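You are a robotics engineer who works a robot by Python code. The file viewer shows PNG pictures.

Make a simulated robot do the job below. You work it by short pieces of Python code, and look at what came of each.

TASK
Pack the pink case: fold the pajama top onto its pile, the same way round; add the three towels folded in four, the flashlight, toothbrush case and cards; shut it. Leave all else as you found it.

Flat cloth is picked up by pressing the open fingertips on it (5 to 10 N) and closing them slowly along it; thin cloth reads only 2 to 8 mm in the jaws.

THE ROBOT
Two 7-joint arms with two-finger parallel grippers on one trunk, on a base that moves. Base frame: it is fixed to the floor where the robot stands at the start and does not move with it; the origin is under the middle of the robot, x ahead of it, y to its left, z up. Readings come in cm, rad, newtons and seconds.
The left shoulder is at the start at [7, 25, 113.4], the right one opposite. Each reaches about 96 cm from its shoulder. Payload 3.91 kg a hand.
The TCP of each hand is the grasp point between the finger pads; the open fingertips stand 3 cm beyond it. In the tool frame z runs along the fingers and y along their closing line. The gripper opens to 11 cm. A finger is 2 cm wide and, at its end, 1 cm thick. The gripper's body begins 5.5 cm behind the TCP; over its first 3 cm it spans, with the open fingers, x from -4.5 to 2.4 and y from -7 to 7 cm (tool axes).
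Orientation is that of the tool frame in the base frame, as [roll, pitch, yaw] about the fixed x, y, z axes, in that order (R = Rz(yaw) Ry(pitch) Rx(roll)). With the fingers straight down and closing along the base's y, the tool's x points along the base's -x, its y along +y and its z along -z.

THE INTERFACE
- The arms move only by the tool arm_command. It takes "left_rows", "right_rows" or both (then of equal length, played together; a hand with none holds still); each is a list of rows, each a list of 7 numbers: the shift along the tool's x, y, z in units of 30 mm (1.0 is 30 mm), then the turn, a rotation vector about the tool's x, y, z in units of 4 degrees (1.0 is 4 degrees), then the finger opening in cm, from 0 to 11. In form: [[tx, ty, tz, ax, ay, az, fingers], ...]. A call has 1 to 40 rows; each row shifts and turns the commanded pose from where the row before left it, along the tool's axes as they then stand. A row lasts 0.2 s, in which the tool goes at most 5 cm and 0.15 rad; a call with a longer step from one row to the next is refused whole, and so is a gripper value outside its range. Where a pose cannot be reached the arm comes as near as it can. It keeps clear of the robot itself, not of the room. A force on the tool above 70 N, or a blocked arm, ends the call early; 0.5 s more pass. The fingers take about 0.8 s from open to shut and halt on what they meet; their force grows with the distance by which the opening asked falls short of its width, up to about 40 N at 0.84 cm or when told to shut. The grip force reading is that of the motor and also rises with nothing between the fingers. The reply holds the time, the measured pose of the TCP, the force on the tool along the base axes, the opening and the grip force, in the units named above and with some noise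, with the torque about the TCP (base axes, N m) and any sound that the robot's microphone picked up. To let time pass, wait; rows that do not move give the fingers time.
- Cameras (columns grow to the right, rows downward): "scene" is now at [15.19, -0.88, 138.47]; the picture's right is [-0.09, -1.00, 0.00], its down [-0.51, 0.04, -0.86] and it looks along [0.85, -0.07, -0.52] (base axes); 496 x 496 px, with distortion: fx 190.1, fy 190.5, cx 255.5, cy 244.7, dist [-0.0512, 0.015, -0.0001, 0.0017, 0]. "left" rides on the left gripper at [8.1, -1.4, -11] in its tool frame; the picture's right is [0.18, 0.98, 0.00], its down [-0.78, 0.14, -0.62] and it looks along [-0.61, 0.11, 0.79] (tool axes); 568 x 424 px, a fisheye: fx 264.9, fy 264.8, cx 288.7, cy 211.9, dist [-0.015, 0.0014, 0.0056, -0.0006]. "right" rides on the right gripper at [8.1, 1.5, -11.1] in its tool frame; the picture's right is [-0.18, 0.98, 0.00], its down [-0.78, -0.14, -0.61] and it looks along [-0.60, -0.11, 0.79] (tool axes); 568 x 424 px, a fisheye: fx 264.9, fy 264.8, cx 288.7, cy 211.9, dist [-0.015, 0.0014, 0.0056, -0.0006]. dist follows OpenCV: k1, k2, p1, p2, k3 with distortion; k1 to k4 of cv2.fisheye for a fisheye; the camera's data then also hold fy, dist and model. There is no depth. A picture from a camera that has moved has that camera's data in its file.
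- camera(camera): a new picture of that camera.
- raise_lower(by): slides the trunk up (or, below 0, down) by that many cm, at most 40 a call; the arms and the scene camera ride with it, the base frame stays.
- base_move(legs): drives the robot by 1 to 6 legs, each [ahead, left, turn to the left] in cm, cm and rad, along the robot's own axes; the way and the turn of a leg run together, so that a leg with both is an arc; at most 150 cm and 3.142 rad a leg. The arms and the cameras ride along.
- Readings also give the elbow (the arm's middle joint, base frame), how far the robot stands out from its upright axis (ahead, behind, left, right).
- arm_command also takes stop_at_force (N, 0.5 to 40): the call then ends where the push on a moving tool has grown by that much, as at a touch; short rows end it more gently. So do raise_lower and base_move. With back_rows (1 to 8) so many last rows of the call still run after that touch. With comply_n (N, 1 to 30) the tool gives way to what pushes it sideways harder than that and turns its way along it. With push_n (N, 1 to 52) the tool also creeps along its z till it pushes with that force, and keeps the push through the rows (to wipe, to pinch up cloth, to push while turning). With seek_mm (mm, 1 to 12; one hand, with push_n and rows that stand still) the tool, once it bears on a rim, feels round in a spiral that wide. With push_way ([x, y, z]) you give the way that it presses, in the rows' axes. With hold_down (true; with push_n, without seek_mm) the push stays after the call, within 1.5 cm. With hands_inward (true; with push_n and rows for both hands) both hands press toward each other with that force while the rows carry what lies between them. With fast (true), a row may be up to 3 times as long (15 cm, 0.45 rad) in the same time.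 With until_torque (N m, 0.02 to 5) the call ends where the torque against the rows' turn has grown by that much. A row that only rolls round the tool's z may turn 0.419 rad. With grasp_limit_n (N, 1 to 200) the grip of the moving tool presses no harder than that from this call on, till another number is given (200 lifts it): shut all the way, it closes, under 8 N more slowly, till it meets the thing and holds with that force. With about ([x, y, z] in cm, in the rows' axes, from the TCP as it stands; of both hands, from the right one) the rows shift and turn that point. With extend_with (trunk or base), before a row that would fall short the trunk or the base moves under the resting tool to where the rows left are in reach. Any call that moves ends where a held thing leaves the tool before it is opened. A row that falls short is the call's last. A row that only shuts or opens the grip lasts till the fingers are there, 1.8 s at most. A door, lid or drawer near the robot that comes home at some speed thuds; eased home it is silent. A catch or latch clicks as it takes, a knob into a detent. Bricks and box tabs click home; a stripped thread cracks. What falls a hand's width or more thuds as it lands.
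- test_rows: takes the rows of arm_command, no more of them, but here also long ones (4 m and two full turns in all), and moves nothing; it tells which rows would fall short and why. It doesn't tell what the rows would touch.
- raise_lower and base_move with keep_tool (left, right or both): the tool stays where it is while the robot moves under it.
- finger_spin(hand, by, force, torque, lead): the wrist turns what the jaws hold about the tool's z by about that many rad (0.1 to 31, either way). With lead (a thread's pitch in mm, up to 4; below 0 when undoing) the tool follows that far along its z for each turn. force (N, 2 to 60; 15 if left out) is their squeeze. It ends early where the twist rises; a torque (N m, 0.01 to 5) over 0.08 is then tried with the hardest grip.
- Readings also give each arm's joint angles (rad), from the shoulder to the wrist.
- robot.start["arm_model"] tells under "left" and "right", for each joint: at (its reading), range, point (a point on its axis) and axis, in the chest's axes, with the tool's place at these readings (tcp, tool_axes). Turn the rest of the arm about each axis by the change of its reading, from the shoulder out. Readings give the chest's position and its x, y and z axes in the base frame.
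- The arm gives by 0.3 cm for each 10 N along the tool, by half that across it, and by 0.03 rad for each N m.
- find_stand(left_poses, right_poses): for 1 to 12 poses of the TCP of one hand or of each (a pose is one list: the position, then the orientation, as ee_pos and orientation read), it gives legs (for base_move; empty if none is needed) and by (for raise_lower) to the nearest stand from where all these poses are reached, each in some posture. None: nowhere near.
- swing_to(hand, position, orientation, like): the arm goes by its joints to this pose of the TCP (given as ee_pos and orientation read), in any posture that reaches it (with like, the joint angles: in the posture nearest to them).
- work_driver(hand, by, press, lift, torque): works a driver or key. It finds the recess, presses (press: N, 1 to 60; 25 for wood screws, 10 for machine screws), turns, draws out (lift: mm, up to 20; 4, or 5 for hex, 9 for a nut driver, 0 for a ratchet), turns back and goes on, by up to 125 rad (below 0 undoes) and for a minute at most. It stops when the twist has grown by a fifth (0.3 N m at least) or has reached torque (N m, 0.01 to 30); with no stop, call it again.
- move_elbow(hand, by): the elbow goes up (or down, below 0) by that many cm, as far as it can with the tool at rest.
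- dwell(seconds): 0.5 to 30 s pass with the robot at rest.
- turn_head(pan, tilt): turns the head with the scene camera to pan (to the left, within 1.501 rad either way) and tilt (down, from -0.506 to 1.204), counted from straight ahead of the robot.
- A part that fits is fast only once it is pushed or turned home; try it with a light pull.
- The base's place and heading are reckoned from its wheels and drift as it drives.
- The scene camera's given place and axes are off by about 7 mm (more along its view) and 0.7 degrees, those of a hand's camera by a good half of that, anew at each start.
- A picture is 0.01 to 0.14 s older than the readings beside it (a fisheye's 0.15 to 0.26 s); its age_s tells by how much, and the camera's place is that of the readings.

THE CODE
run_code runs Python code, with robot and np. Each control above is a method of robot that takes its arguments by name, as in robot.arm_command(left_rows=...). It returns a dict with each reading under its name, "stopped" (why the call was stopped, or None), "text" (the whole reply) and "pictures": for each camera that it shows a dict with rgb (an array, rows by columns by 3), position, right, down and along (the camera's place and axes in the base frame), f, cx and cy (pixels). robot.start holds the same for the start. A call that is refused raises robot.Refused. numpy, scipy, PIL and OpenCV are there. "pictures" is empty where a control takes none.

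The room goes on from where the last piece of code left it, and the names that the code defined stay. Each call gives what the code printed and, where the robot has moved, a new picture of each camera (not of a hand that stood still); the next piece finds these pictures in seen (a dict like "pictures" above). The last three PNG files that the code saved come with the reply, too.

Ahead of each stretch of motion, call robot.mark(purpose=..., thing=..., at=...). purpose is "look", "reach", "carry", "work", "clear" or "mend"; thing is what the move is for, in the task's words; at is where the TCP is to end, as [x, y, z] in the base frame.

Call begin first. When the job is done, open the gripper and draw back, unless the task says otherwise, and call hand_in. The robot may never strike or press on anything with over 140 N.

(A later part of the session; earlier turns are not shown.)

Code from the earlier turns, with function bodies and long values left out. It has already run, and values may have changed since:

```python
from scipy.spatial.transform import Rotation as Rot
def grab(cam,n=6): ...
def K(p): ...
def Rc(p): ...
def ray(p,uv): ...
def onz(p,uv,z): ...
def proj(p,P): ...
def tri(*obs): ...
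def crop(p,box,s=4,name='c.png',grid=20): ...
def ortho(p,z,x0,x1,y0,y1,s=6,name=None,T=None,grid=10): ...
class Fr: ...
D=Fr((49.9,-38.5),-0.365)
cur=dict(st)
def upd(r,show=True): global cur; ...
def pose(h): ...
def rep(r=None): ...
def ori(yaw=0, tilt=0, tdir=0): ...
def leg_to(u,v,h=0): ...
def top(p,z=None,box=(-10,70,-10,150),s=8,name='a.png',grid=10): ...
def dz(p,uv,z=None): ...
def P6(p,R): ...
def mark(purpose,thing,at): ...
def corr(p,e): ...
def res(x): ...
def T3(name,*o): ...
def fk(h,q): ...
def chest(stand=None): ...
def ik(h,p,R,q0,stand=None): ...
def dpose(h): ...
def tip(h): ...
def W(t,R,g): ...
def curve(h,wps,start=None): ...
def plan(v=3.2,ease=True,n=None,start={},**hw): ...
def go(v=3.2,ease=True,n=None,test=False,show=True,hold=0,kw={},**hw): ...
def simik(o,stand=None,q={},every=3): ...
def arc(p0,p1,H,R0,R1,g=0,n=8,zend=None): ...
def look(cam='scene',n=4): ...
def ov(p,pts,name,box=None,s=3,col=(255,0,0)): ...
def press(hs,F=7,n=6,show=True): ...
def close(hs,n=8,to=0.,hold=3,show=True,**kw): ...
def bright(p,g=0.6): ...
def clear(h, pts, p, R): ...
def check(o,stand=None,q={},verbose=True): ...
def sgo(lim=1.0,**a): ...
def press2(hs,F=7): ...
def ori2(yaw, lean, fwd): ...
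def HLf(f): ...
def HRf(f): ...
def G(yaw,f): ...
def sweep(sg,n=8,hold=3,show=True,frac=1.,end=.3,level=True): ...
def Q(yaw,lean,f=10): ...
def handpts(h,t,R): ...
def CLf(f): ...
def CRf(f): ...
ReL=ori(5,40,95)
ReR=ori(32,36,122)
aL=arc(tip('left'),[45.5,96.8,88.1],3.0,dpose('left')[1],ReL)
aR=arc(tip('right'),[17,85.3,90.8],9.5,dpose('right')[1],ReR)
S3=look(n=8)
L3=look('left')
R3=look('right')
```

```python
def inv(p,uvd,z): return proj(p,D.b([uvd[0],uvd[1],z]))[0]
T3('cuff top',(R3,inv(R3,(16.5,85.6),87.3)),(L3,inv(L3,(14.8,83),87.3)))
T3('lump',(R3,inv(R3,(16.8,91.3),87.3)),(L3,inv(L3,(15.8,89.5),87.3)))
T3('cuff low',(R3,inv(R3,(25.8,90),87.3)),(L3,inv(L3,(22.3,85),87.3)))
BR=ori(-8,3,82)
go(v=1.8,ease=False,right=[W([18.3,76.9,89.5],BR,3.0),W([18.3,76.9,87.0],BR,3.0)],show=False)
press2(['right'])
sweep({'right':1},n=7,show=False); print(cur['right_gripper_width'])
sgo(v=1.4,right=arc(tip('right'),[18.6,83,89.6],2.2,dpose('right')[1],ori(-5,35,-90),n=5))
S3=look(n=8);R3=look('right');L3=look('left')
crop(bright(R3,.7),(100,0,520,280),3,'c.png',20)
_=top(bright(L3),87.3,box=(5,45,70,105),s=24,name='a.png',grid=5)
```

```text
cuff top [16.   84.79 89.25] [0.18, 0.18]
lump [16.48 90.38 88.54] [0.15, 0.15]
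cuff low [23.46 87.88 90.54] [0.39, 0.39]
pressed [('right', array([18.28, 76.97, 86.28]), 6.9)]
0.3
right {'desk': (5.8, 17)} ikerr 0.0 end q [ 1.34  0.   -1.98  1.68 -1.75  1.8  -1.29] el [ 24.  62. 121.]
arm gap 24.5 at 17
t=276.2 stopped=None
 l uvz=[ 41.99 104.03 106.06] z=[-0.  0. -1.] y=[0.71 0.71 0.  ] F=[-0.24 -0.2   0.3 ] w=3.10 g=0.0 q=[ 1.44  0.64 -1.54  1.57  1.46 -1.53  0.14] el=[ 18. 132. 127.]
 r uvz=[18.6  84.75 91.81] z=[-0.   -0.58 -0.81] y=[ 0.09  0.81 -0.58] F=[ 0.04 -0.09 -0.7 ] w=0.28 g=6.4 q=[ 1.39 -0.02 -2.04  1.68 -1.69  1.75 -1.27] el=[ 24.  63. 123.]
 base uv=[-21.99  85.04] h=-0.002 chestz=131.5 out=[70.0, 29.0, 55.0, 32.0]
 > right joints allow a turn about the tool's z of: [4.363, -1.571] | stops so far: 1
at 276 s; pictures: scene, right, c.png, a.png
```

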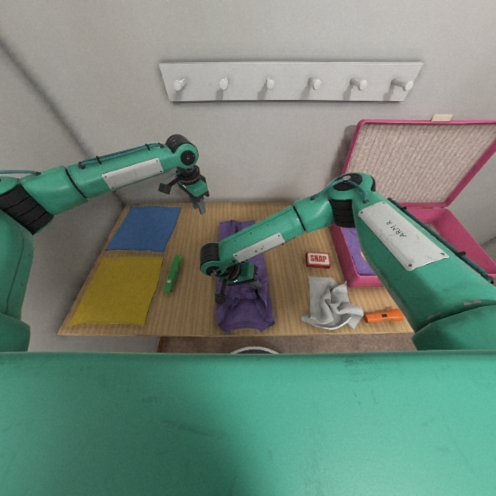

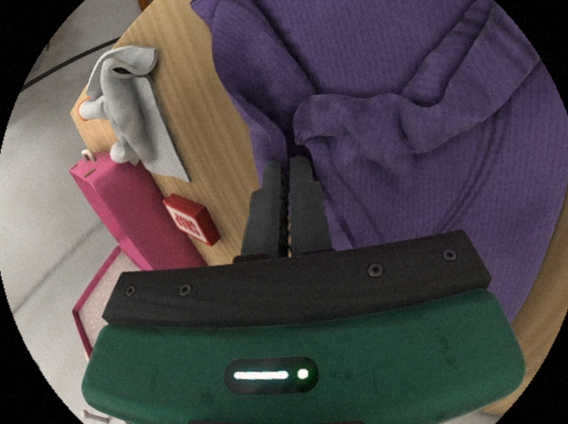

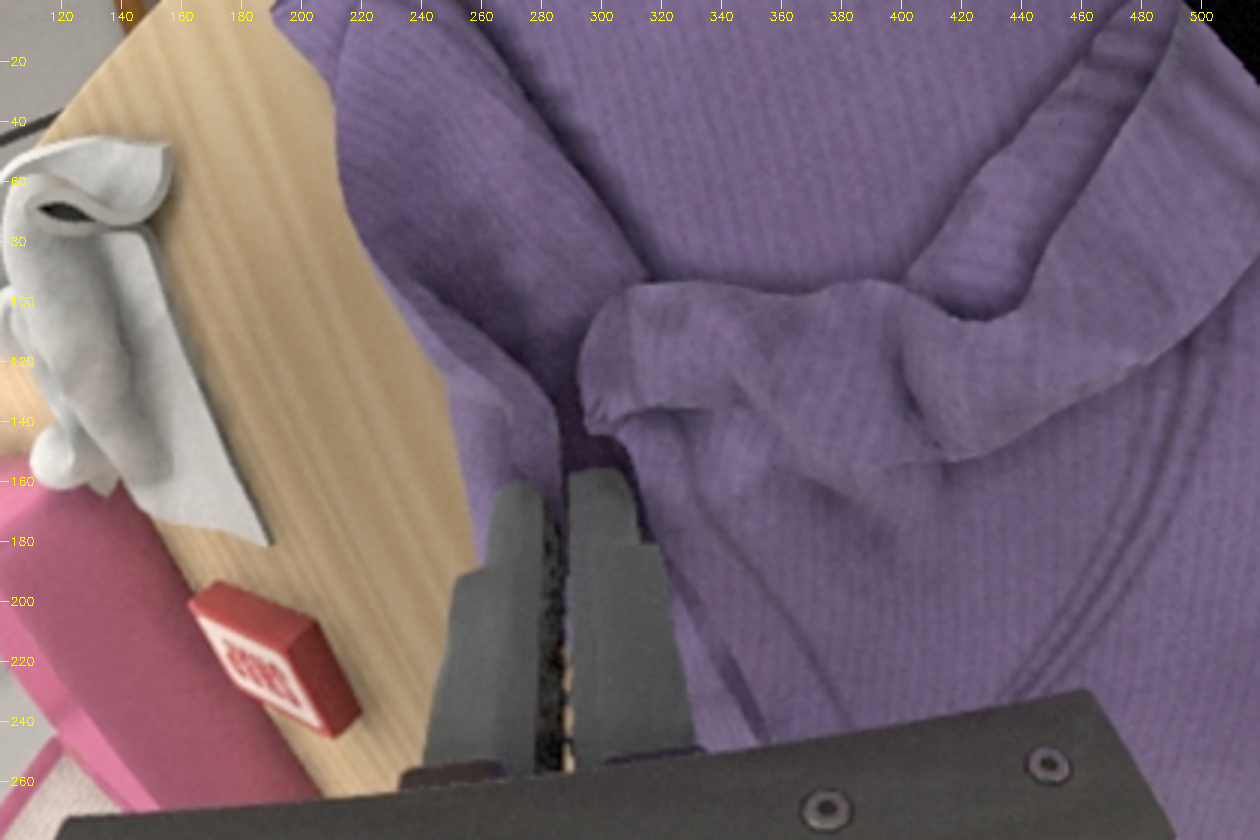

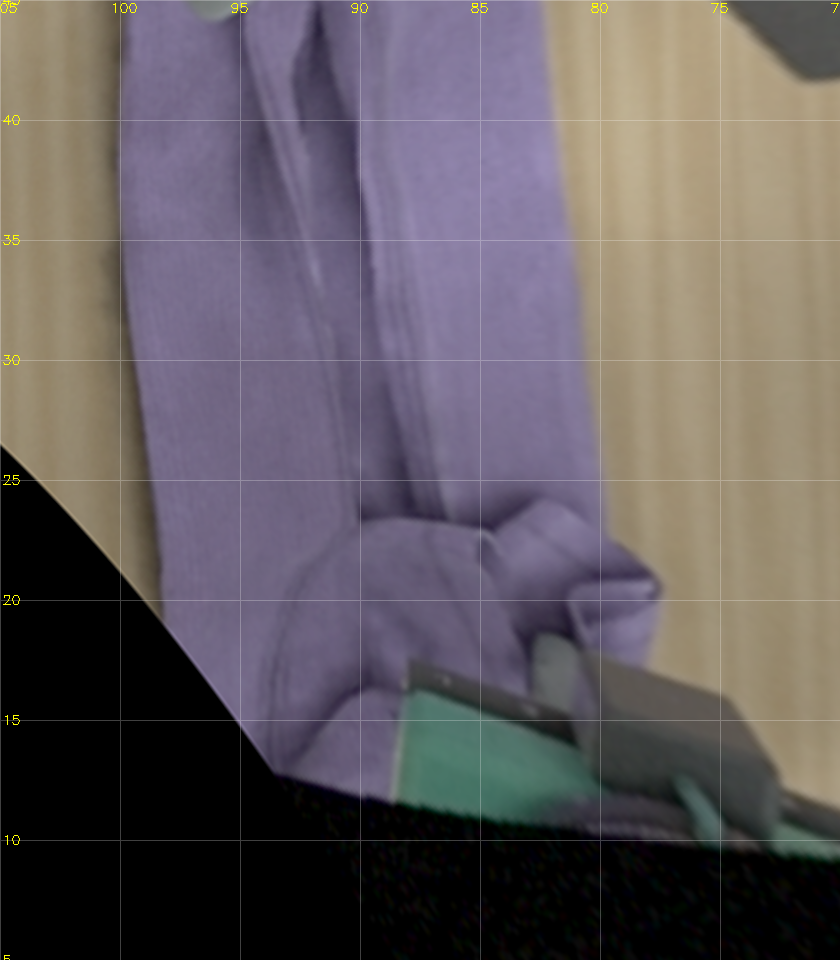

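```python
Rt=ori(-5,35,-90)
go(v=1.4,right=[W([18.6,84.3,88.8],Rt,0)],show=False)
close(['right'],n=2,to=2.2,hold=0,show=False)
sgo(v=2.2,right=[W([18.8,87,90.8],Rt,2.4),W([20.5,86.5,93],ori(0,10,-90),4.5),W([21.3,85,91],ori(0),5)],show=False)
go(v=1.5,ease=False,right=[W([21.3,85,87],ori(0),5)],kw=dict(stop_at_force=8)); print(tip('right'))
sgo(v=2.4,right=[W([20.5,85.5,91.5],ori(0),5),W([16.5,87,92],ori(0),5),W([15.5,87.7,90],ori(0),5)],show=False)
go(v=1.5,ease=False,right=[W([15.5,87.7,87],ori(0),5)],kw=dict(stop_at_force=8),show=False); print(tip('right'))
sgo(v=3,right=[W([16,87,93],ori(0),5),W([24,80,100],ori(-30,8,90),4),W([36,80,102],ori2(-75,14,3),3.6)])
S3=look(n=8);R3=look('right');L3=look('left')
_=top(bright(S3),87.5,box=(-5,60,70,110),s=16,name='a.png',grid=5)
_=top(bright(L3),87.5,box=(-5,60,70,110),s=16,name='b.png',grid=5)
```

```text
right {'desk': (5.0, 0)} ikerr 0.0 end q [ 1.37  0.32 -1.86  1.91 -1.88  1.31 -1.48] el [ 23.  49. 123.]
arm gap 23.4 at 3
t=283.3 stopped=None
 l uvz=[ 41.99 104.   106.08] z=[-0.  0. -1.] y=[0.71 0.71 0.  ] F=[-0.37 -0.14  0.2 ] w=3.10 g=0.1 q=[ 1.44  0.64 -1.54  1.57  1.46 -1.53  0.14] el=[ 18. 132. 127.]
 r uvz=[21.29 84.99 90.1 ] z=[ 0. -0. -1.] y=[-0.  1. -0.] F=[-0.34 -0.24  1.4 ] w=4.95 g=0.6 q=[ 1.31  0.3  -1.9   1.87 -1.94  1.27 -1.48] el=[ 22.  50. 121.]
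 base uv=[-21.99  85.04] h=-0.002 chestz=131.5 out=[70.0, 29.0, 55.0, 42.0]
 > right joints allow a turn about the tool's z of: [5.061, -1.571] | stops so far: 1
[21.29 84.98 87.1 ]
right {} ikerr 0.0 end q [ 1.32  0.23 -1.89  1.98 -1.95  1.34 -1.31] el [ 23.  53. 121.]
arm gap 27.8 at 1
[15.52 87.68 87.01]
right {} ikerr 0.0 end q [ 1.41  0.55 -1.57  1.74 -1.68  1.26 -0.65] el [ 20.  41. 126.]
arm gap 25.5 at 18
t=290.8 stopped=None
 l uvz=[ 42.   103.97 106.08] z=[-0.  0. -1.] y=[0.71 0.71 0.  ] F=[-0.09 -0.04  0.3 ] w=3.10 g=0.1 q=[ 1.44  0.64 -1.54  1.57  1.46 -1.53  0.14] el=[ 18. 132. 127.]
 r uvz=[ 35.8   79.3  104.96] z=[ 0.05  0.24 -0.97] y=[0.96 0.25 0.11] F=[-0.23 -0.52 -0.3 ] w=3.75 g=0.0 q=[ 1.41  0.55 -1.57  1.76 -1.69  1.27 -0.62] el=[ 20.  41. 126.]
 base uv=[-21.99  85.04] h=-0.002 chestz=131.5 out=[70.0, 29.0, 55.0, 51.0]
 > right joints allow a turn about the tool's z of: [3.665, -2.269] | stops so far: 1
at 291 s; pictures: scene, right, a.png, b.png
```

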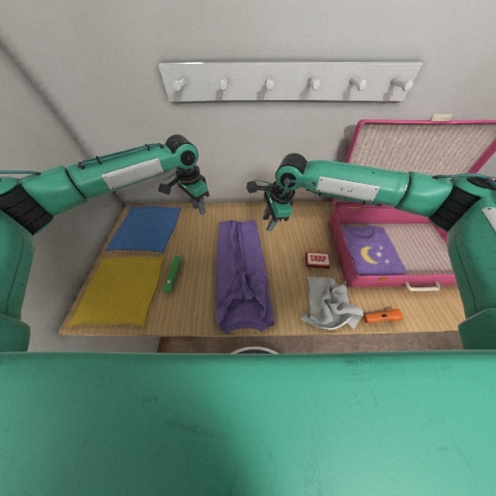

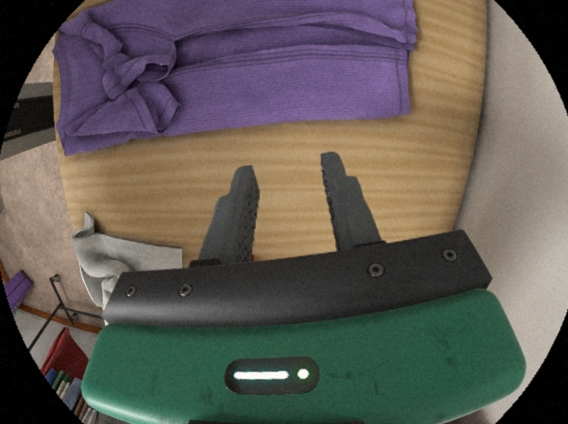

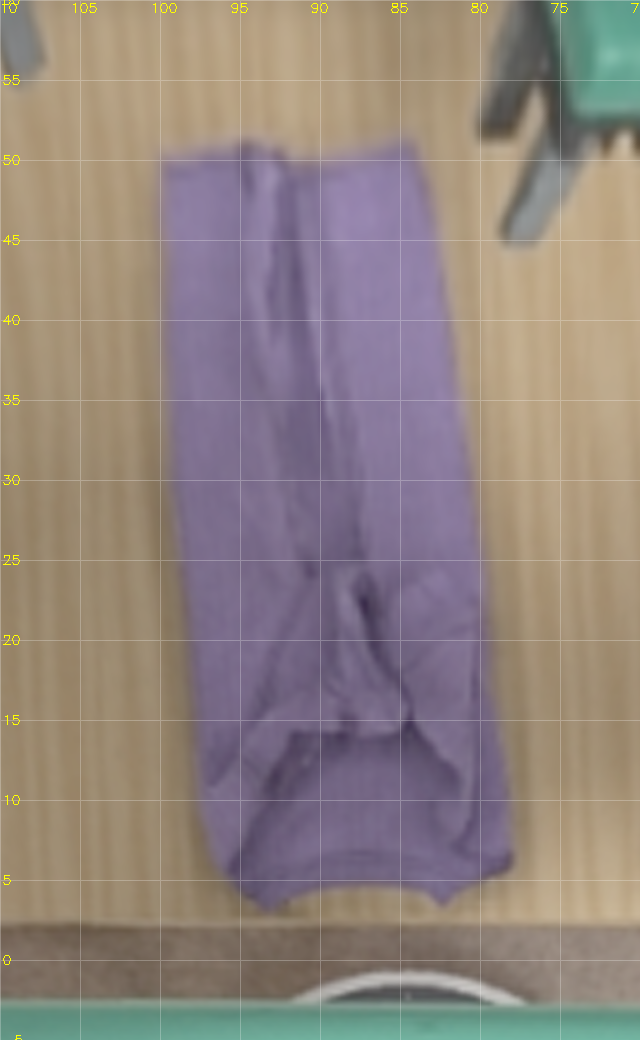

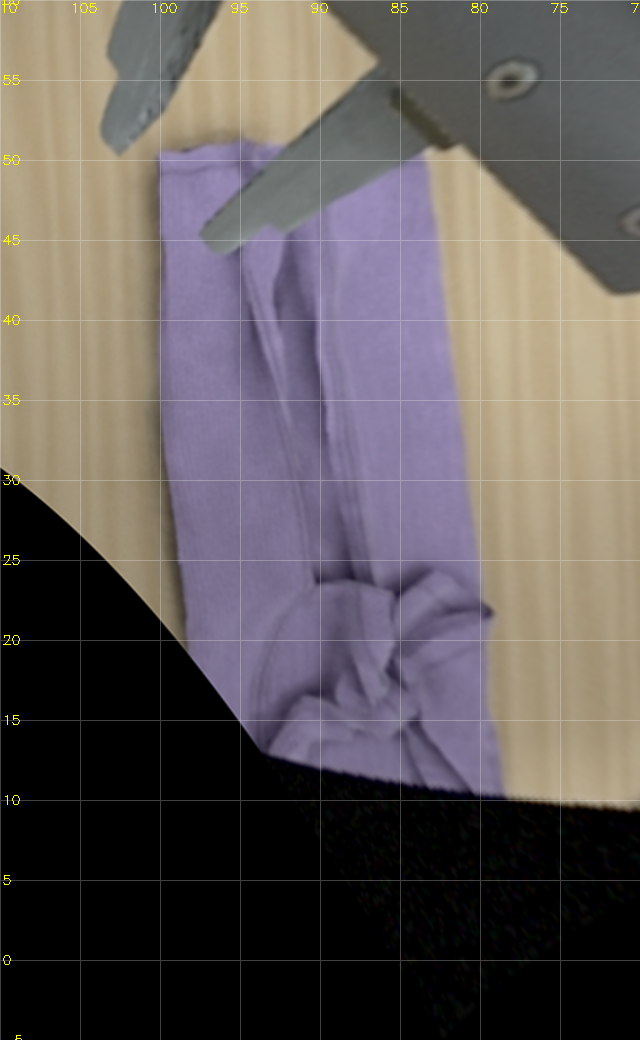

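```python
mark('reach','pajama top',[49.5,98.5,89.5])
def O3(yaw,lean,fwd): return Rot.from_euler('z',yaw,degrees=True).as_matrix()@ori2(-90,lean,fwd)
HL=O3(0,-12,-4); HR=O3(0,18,-4)
sgo(v=2.8,left=[W([46,100,97],O3(10,-10,-2),3.4),W([49.3,97.8,90.5],HL,3.4)],right=[W([45,84,97],O3(3,16,-2),3.4),W([49.7,85.8,90.5],HR,3.4)])
L3=look('left');R3=look('right')
_=top(bright(L3),86.8,box=(35,60,75,110),s=25,name='a.png',grid=5)
_=top(bright(R3),86.8,box=(35,60,75,110),s=25,name='b.png',grid=5)
```

```text
left {'bwall': (6.2, 12)} ikerr 0.0 end q [ 1.25  0.38 -1.51  1.03  1.56 -1.3  -0.95] el [ 21. 123. 120.]
right {'bwall': (5.8, 12)} ikerr 0.0 end q [ 1.25  0.14 -1.52  0.86 -1.52  1.22 -0.91] el [ 23.  56. 119.]
arm gap 13.6 at 12
t=294.4 stopped=None
 l uvz=[49.46 98.39 93.49] z=[-0.06 -0.21 -0.97] y=[ 1.   -0.   -0.07] F=[-0.02 -0.22  0.2 ] w=3.40 g=0.1 q=[ 1.25  0.4  -1.5   1.06  1.55 -1.3  -0.94] el=[ 21. 124. 120.]
 r uvz=[49.96 84.95 93.46] z=[-0.07  0.31 -0.95] y=[ 1.    0.   -0.07] F=[-0.27 -0.42 -0.3 ] w=3.45 g=0.1 q=[ 1.26  0.15 -1.51  0.89 -1.52  1.22 -0.9 ] el=[ 23.  56. 119.]
 base uv=[-21.99  85.04] h=-0.002 chestz=131.4 out=[79.0, 29.0, 46.0, 37.0]
 > left joints allow a turn about the tool's z of: [1.92, -3.84] | right joints allow a turn about the tool's z of: [3.84, -2.094] | stops so far: 1
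at 294 s; pictures: scene, right, left, a.png, b.png
```

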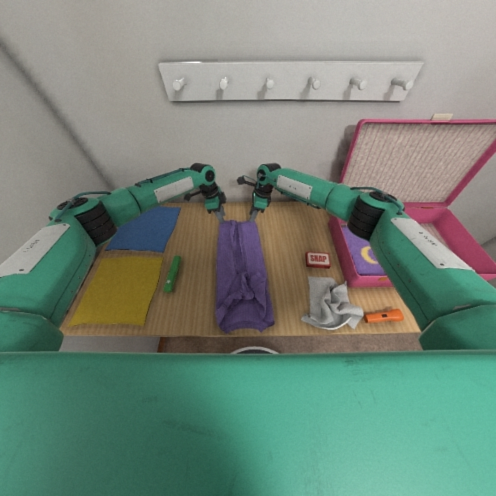

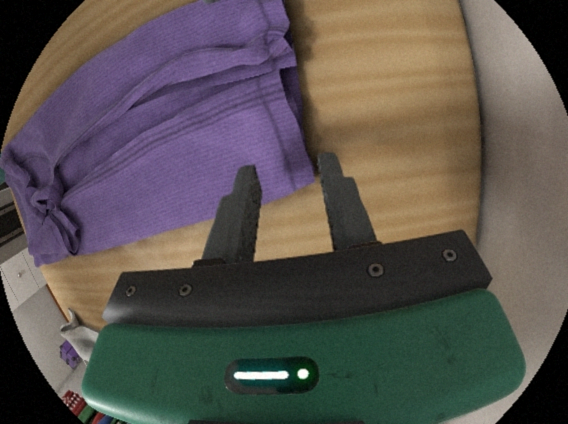

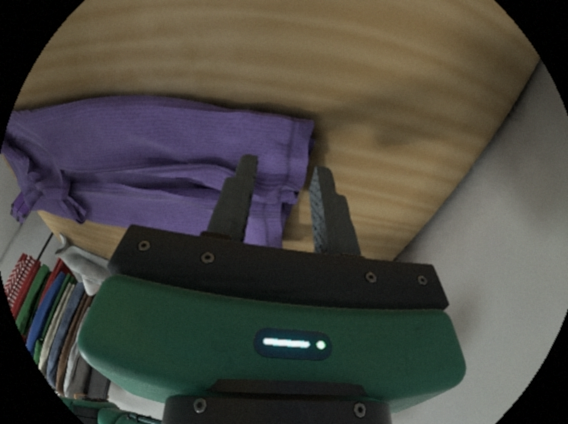

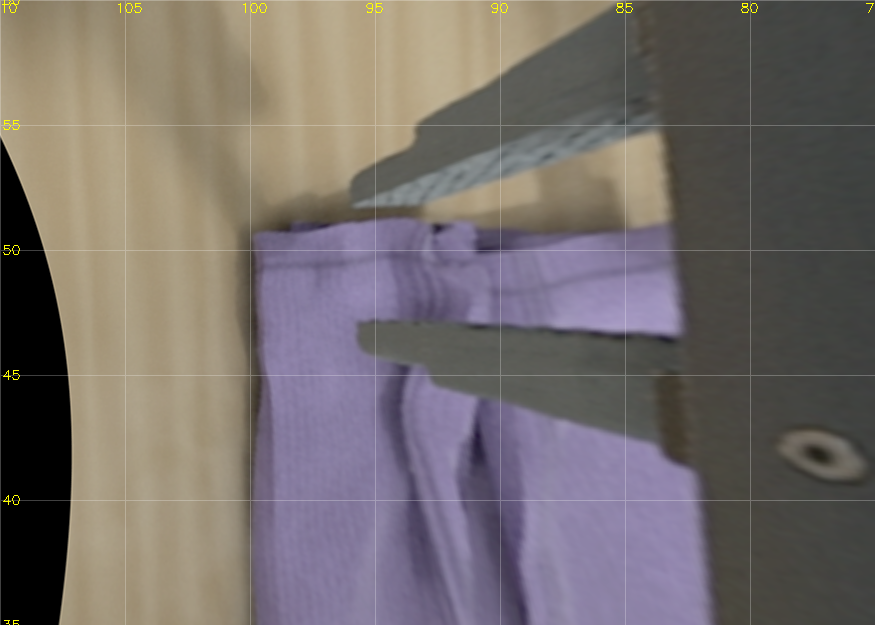

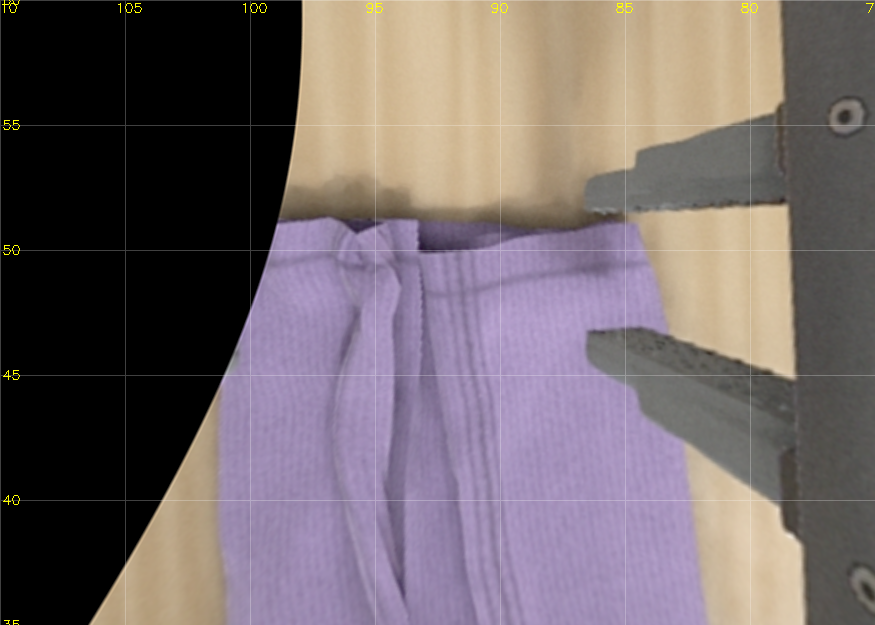

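```python
go(v=1.8,ease=False,left=[W([49.7,98,89],HL,3.4),W([49.7,98,87.1],HL,3.4)],right=[W([49.7,86.1,89],HR,3.4),W([49.7,86.1,87.1],HR,3.4)],show=False)
press2(['left','right'])
sweep({'left':-1,'right':-1},end=.5)
assert cur['left_gripper_width']>.2 and cur['right_gripper_width']>.2
mark('work','pajama top',[13,94,92])
pth=[(47.5,92,92,-2,0),(46,91.8,101,0,-2),(43.5,91.6,108,3,-4),(36,90.8,106.5,10,-5)]
wl=[W([u-.3,v+5.95,z],O3(y,-12,f),0) for u,v,z,f,y in pth]; wr=[W([u+.3,v-5.95,z],O3(y,18,f),0) for u,v,z,f,y in pth]
sgo(v=2.4,left=wl,right=wr)
S3=look();L3=look('left');R3=look('right')
_=top(bright(S3),86.8,box=(-5,50,70,110),s=18,name='a.png',grid=5)
_=top(bright(R3),86.8,box=(-5,50,70,110),s=18,name='b.png',grid=5)
```

```text
pressed [('left', array([49.81, 98.02, 86.71]), 7.8), ('right', array([49.67, 86.37, 86.84]), 5.8)]
t=299.0 stopped=None
 l uvz=[48.62 98.64 89.68] z=[-0.07 -0.21 -0.98] y=[ 1.   -0.   -0.07] F=[1.38 0.31 5.8 ] w=0.35 g=40.0 q=[ 1.21  0.39 -1.52  1.03  1.54 -1.25 -0.96] el=[ 20. 123. 118.]
 r uvz=[48.53 85.54 89.75] z=[-0.06  0.31 -0.95] y=[ 1.   -0.   -0.07] F=[ 1.69 -0.21  7.  ] w=0.55 g=7.8 q=[ 1.21  0.14 -1.53  0.89 -1.55  1.17 -0.89] el=[ 22.  56. 117.]
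 base uv=[-21.99  85.04] h=0.000 chestz=131.5 out=[78.0, 29.0, 46.0, 36.0]
 > left joints allow a turn about the tool's z of: [1.92, -3.84] | right joints allow a turn about the tool's z of: [3.84, -2.094] | stops so far: 1
left {'bwall': (7.1, 0), 'desk': (7.7, 0)} ikerr 0.0 end q [ 1.41  0.72 -1.48  1.89  1.4  -1.33 -0.5 ] el [ 16. 135. 127.]
right {'bwall': (7.2, 0), 'desk': (6.8, 0)} ikerr 0.0 end q [ 1.45  0.49 -1.54  1.81 -1.8   1.23 -0.17] el [ 21.  43. 127.]
arm gap 13.1 at 0
t=302.6 stopped=None
 l uvz=[ 35.15  97.32 109.1 ] z=[ 0.14 -0.22 -0.97] y=[ 0.98 -0.09  0.17] F=[-0.12 -0.26  0.3 ] w=0.32 g=39.9 q=[ 1.42  0.72 -1.49  1.91  1.41 -1.33 -0.49] el=[ 16. 135. 127.]
 r uvz=[ 35.55  84.02 109.02] z=[ 0.19  0.29 -0.94] y=[ 0.98 -0.08  0.17] F=[-0.27 -0.42 -0.6 ] w=0.46 g=3.9 q=[ 1.45  0.49 -1.54  1.83 -1.8   1.24 -0.16] el=[ 21.  43. 127.]
 base uv=[-21.99  85.04] h=-0.002 chestz=131.5 out=[62.0, 29.0, 57.0, 49.0]
 > left joints allow a turn about the tool's z of: [2.443, -3.491] | right joints allow a turn about the tool's z of: [3.665, -2.793] | stops so far: 1
at 303 s; pictures: scene, right, left, a.png, b.png
```

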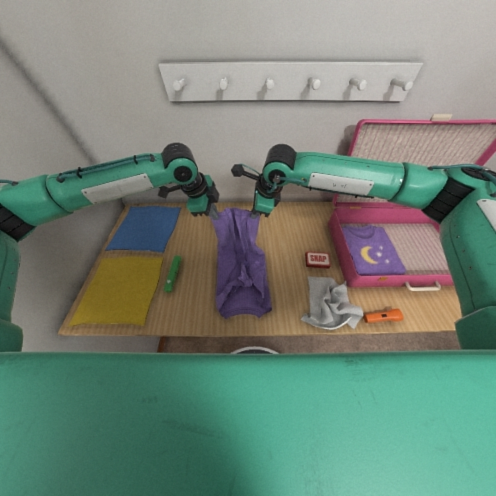

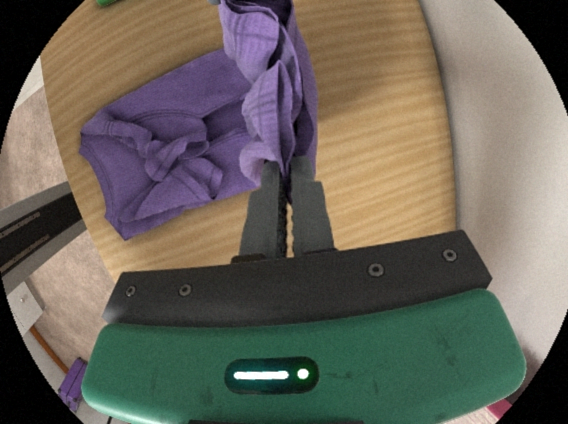

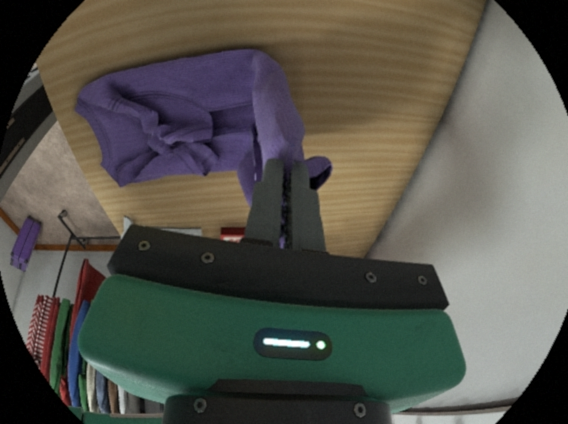

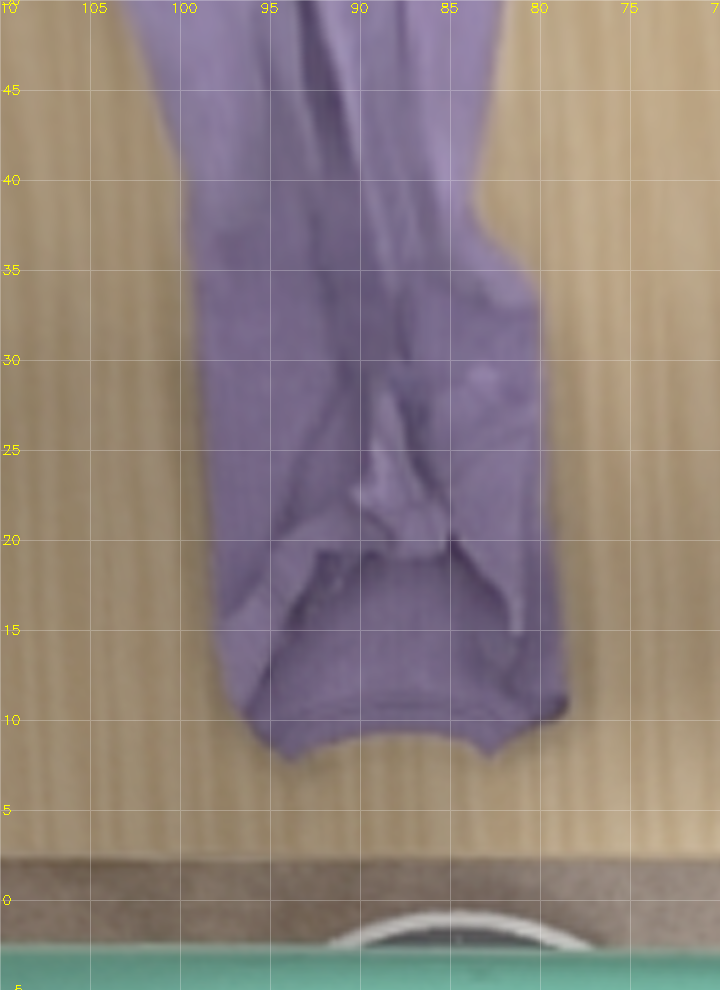

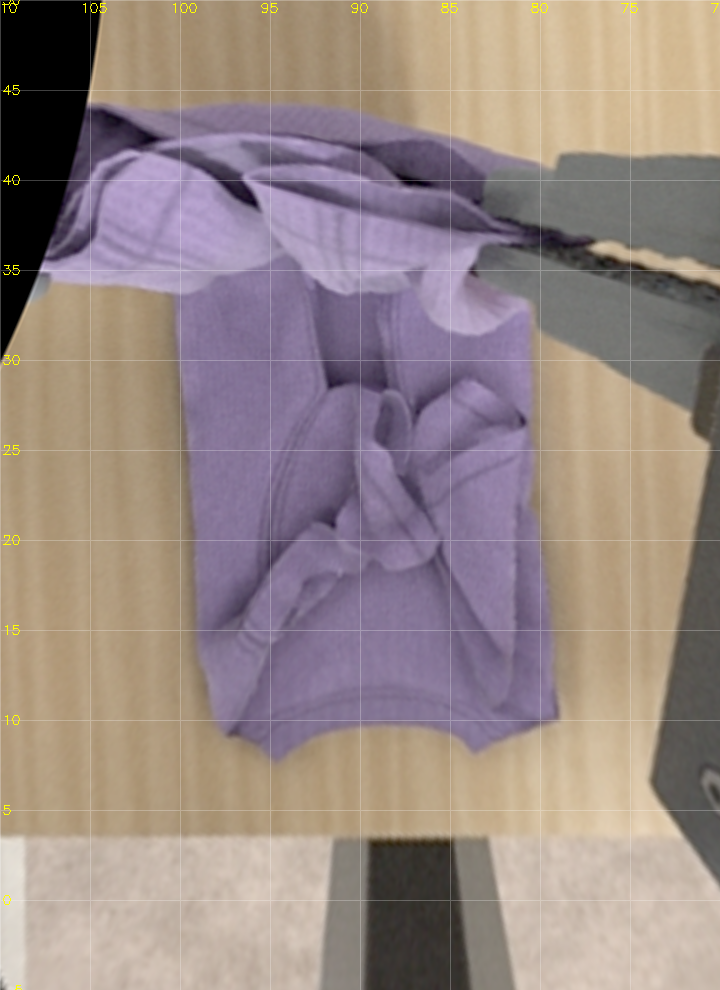

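```python
pth=[(29,90.2,106.5,14,-5),(22,89.5,104,17,-4),(16.5,88.9,99.5,20,-3),(13.3,88.5,94.5,22,-2),(12.2,88.3,89.8,24,-2)]
wl=[W([u-.15,v+6.1,z],O3(y,-12,f),0) for u,v,z,f,y in pth]; wr=[W([u+.15,v-6.1,z],O3(y,18,f),0) for u,v,z,f,y in pth]
sgo(v=2.4,left=wl,right=wr)
S3=look();L3=look('left');R3=look('right')
_=top(bright(S3),88.5,box=(-5,45,70,110),s=18,name='a.png',grid=5)
crop(bright(L3),(100,20,500,270),3,'b.png')
crop(bright(R3),(100,0,500,270),3,'c.png')
```

```text
left {'lwall': (5.9, 7), 'desk': (7.6, 16)} ikerr 0.0 end q [ 0.96  0.74 -1.84  2.43  0.3  -1.38  0.19] el [ 10. 136. 113.]
right {'desk': (6.6, 16)} ikerr 0.0 end q [ 1.06  0.54 -1.94  2.36 -2.84  1.35  0.41] el [ 15.  41. 114.]
arm gap 13.3 at 0
t=306.8 stopped=None
 l uvz=[10.97 94.96 92.33] z=[ 0.39 -0.23 -0.89] y=[ 0.91 -0.03  0.41] F=[ 0.04 -0.09  0.4 ] w=0.32 g=40.2 q=[ 0.96  0.74 -1.86  2.43  0.29 -1.37  0.21] el=[ 10. 135. 114.]
 r uvz=[11.22 81.33 92.27] z=[ 0.4   0.29 -0.87] y=[ 0.91 -0.04  0.41] F=[-0.12 -0.26 -0.1 ] w=0.46 g=4.0 q=[ 1.09  0.53 -1.97  2.36 -2.84  1.36  0.45] el=[ 16.  41. 114.]
 base uv=[-21.99  85.04] h=-0.002 chestz=131.5 out=[47.0, 29.0, 58.0, 52.0]
 > left joints allow a turn about the tool's z of: [3.84, -4.363] | right joints allow a turn about the tool's z of: [2.793, -4.189] | stops so far: 1
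at 307 s; pictures: scene, right, left, a.png, b.png, c.png
```

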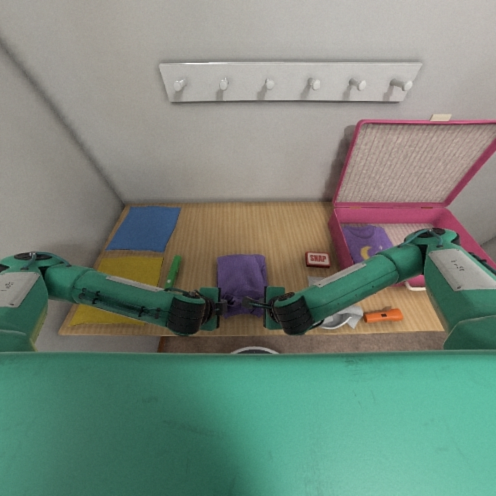

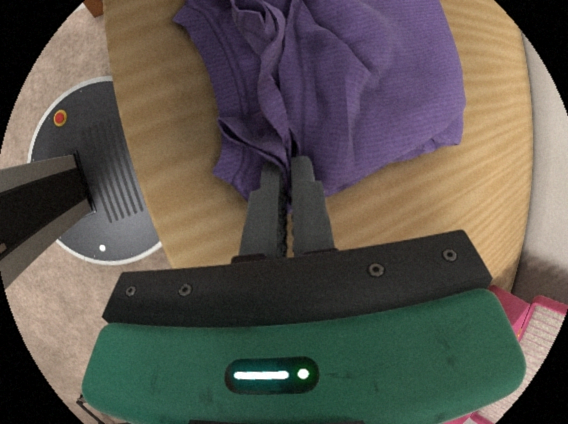

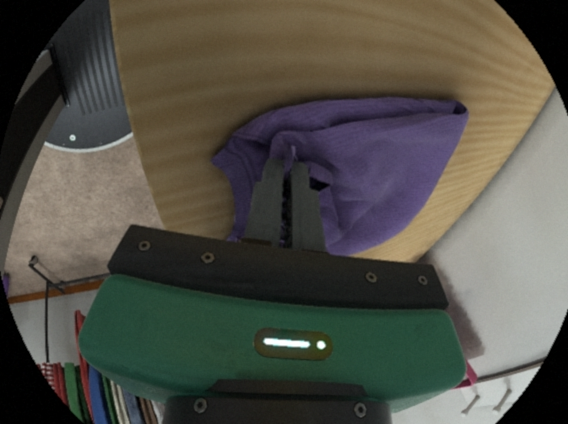

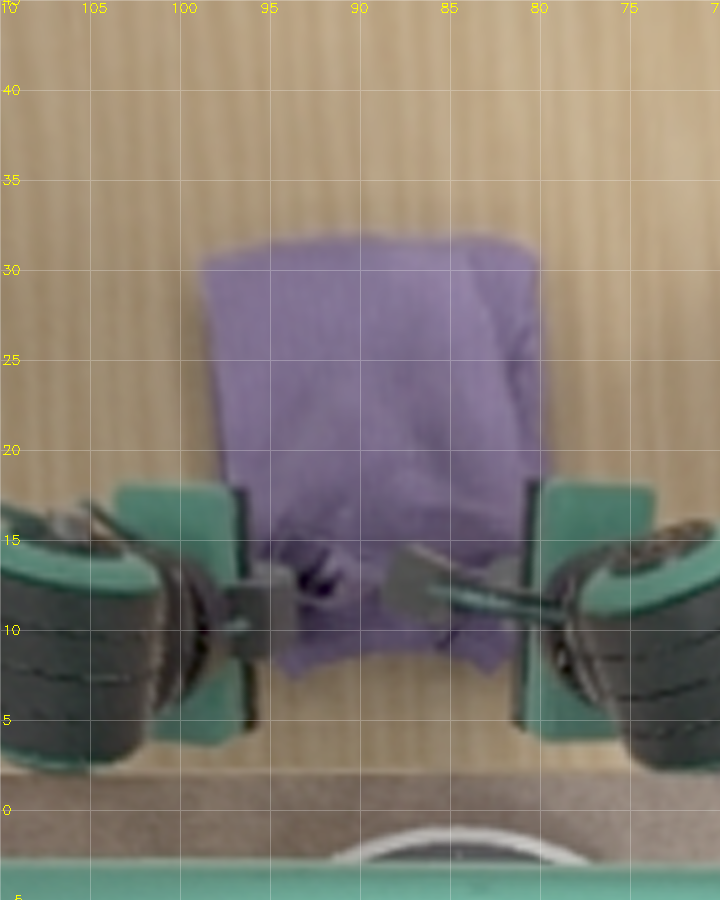

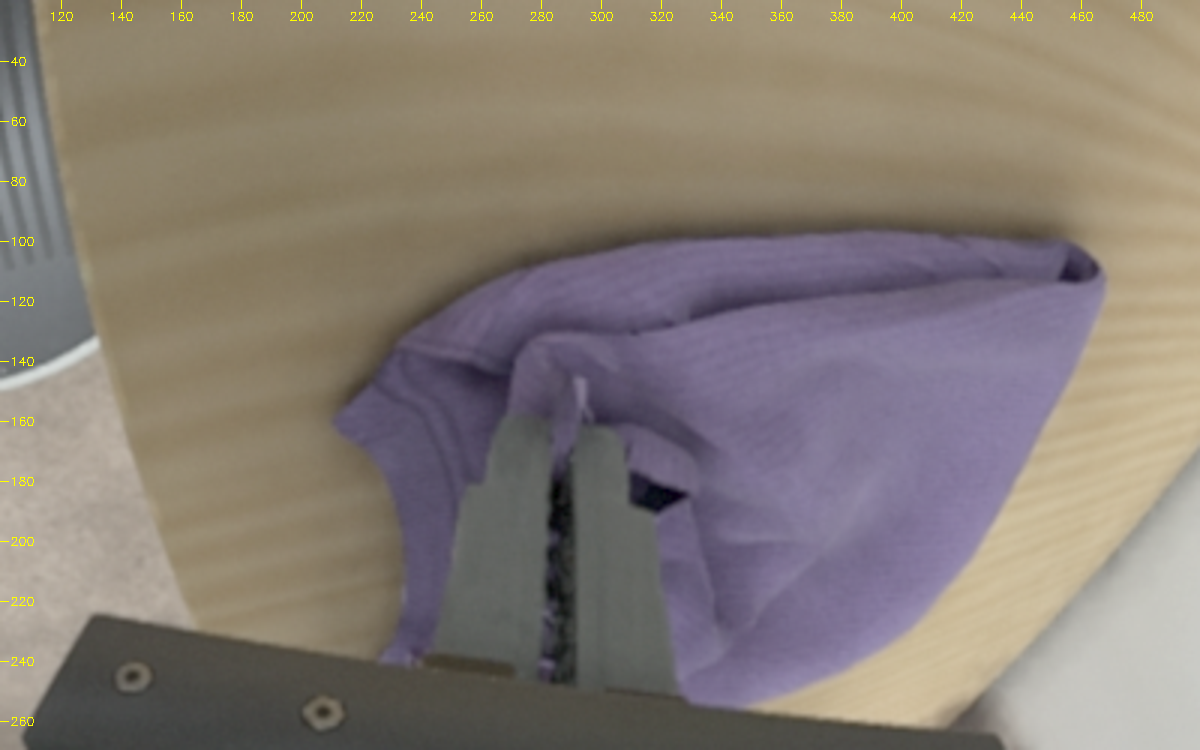

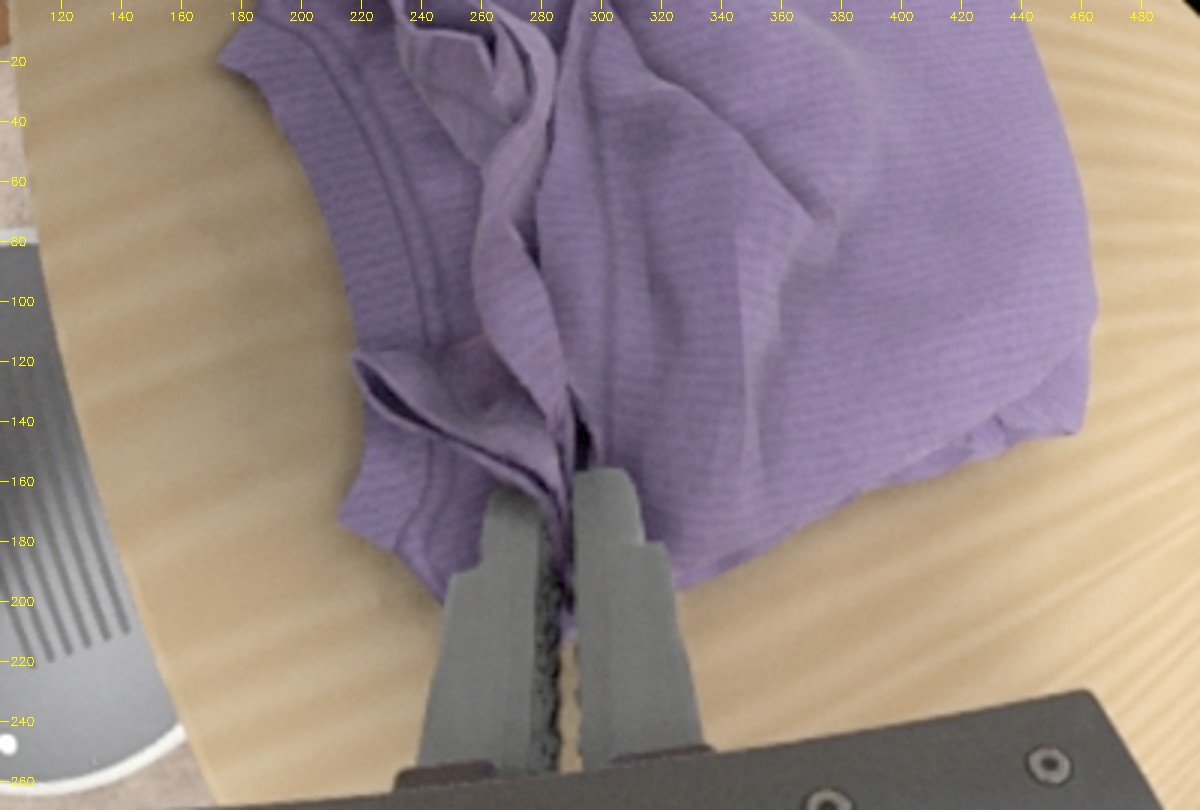

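```python
EL=O3(0,-12,7); ER=O3(0,18,7)
go(v=1.6,left=[W([11.2,94.6,89.0],O3(0,-12,14),0)],right=[W([11.4,82,89.0],O3(0,18,14),0)],show=False)
mark('reach','pajama top',[11.5,95.3,90])
go(n=5,ease=False,left=[W([9.6,94.8,88.9],EL,5.2)],right=[W([9.9,81.4,88.9],ER,5.2)],hold=1,show=False)
L3=look('left');R3=look('right')
crop(bright(L3),(140,60,440,270),3.6,'b.png')
crop(bright(R3),(140,40,440,270),3.6,'c.png')
```

```text
at 311 s; pictures: scene, right, left, b.png, c.png
```

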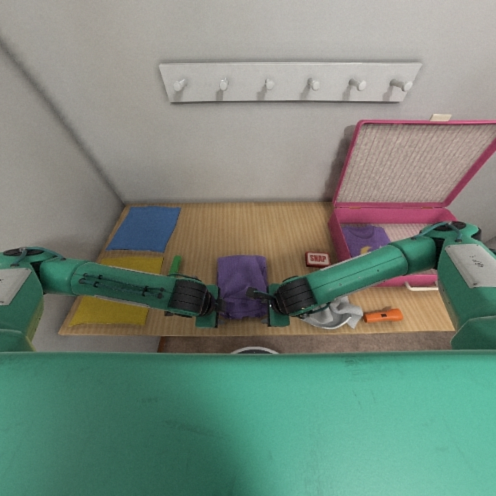

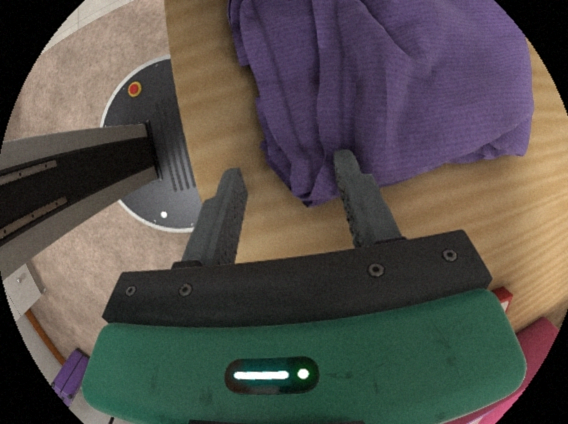

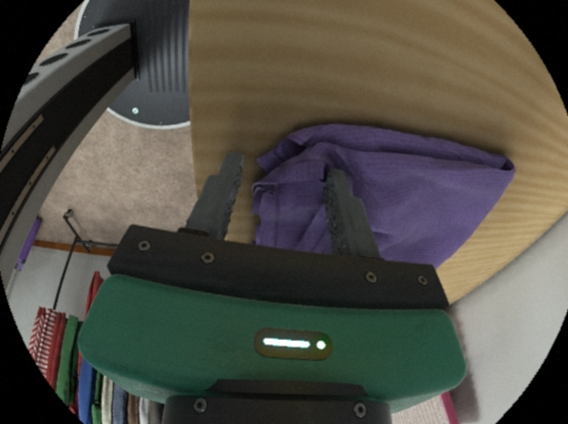

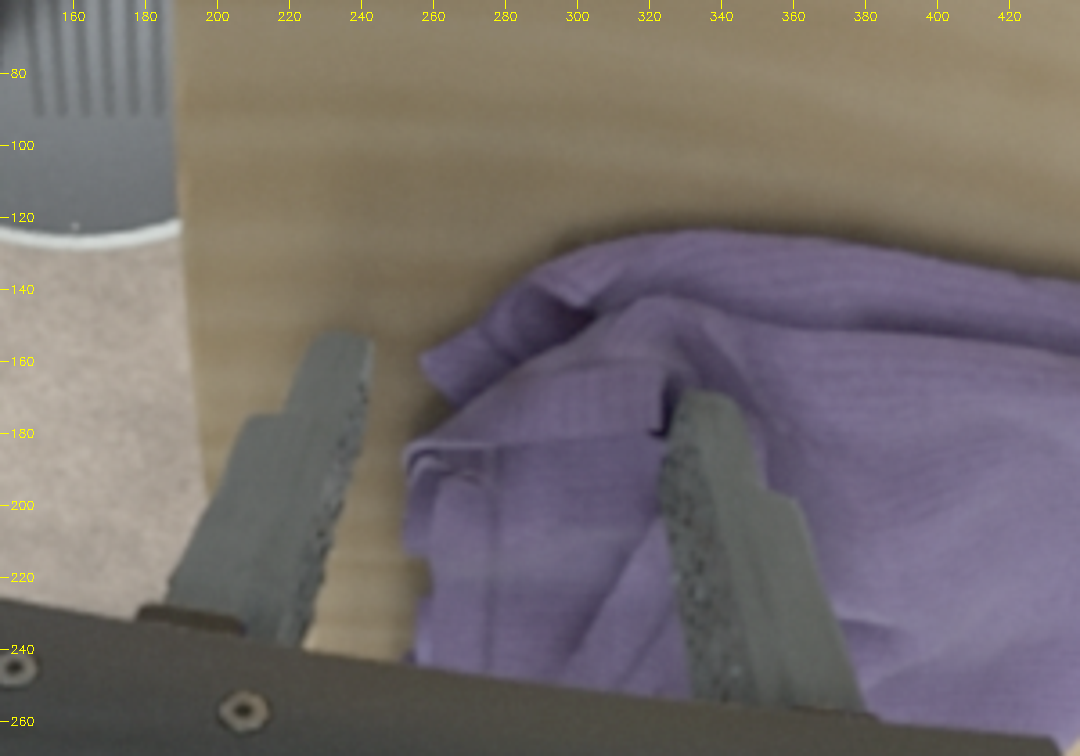

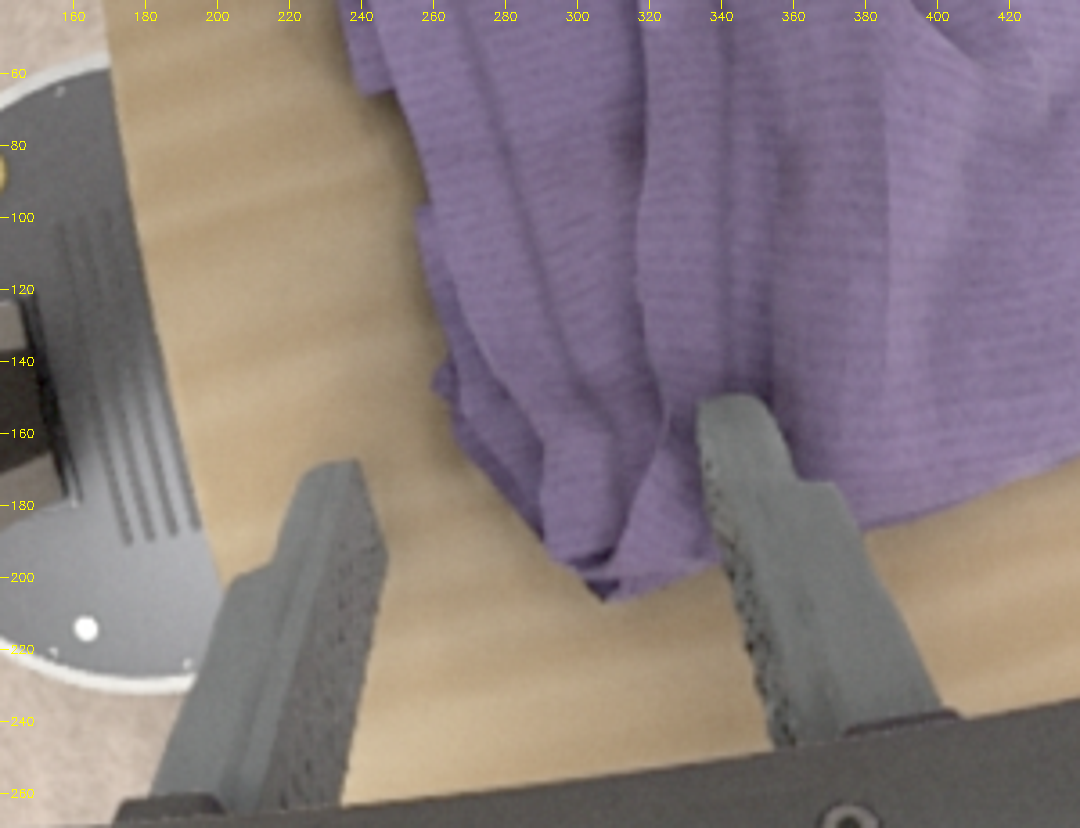

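```python
go(v=1.2,ease=False,left=[W([9.8,94.6,87.4],EL,5.2)],right=[W([10.4,81.6,87.4],ER,5.4)],show=False)
press2(['left','right'])
sweep({'left':1,'right':1},n=10,end=.9,level=False)
L3=look('left');R3=look('right')
crop(bright(L3),(140,60,440,270),3.6,'b.png')
crop(bright(R3),(140,40,440,270),3.6,'c.png')
```

```text
pressed [('left', array([ 9.82, 94.62, 86.84]), 6.9), ('right', array([10.4 , 81.83, 86.78]), 7.8)]
t=318.4 stopped=None
 l uvz=[11.47 95.28 90.02] z=[ 0.12 -0.21 -0.97] y=[0.99 0.   0.12] F=[-1.82 -0.27  5.3 ] w=0.57 g=8.0 q=[ 1.01  0.75 -1.79  2.31  0.71 -1.23  0.11] el=[ 11. 136. 115.]
 r uvz=[12.25 80.96 89.9 ] z=[ 0.12  0.32 -0.94] y=[0.99 0.   0.13] F=[-1.83 -0.81  4.7 ] w=0.71 g=4.9 q=[ 1.14  0.58 -1.92  2.23 -2.44  1.08  0.27] el=[ 16.  39. 117.]
 base uv=[-21.99  85.04] h=-0.002 chestz=131.5 out=[46.0, 29.0, 58.0, 53.0]
 > left joints allow a turn about the tool's z of: [3.84, -4.363] | right joints allow a turn about the tool's z of: [3.84, -4.014] | stops so far: 1
at 319 s; pictures: scene, right, left, b.png, c.png
```

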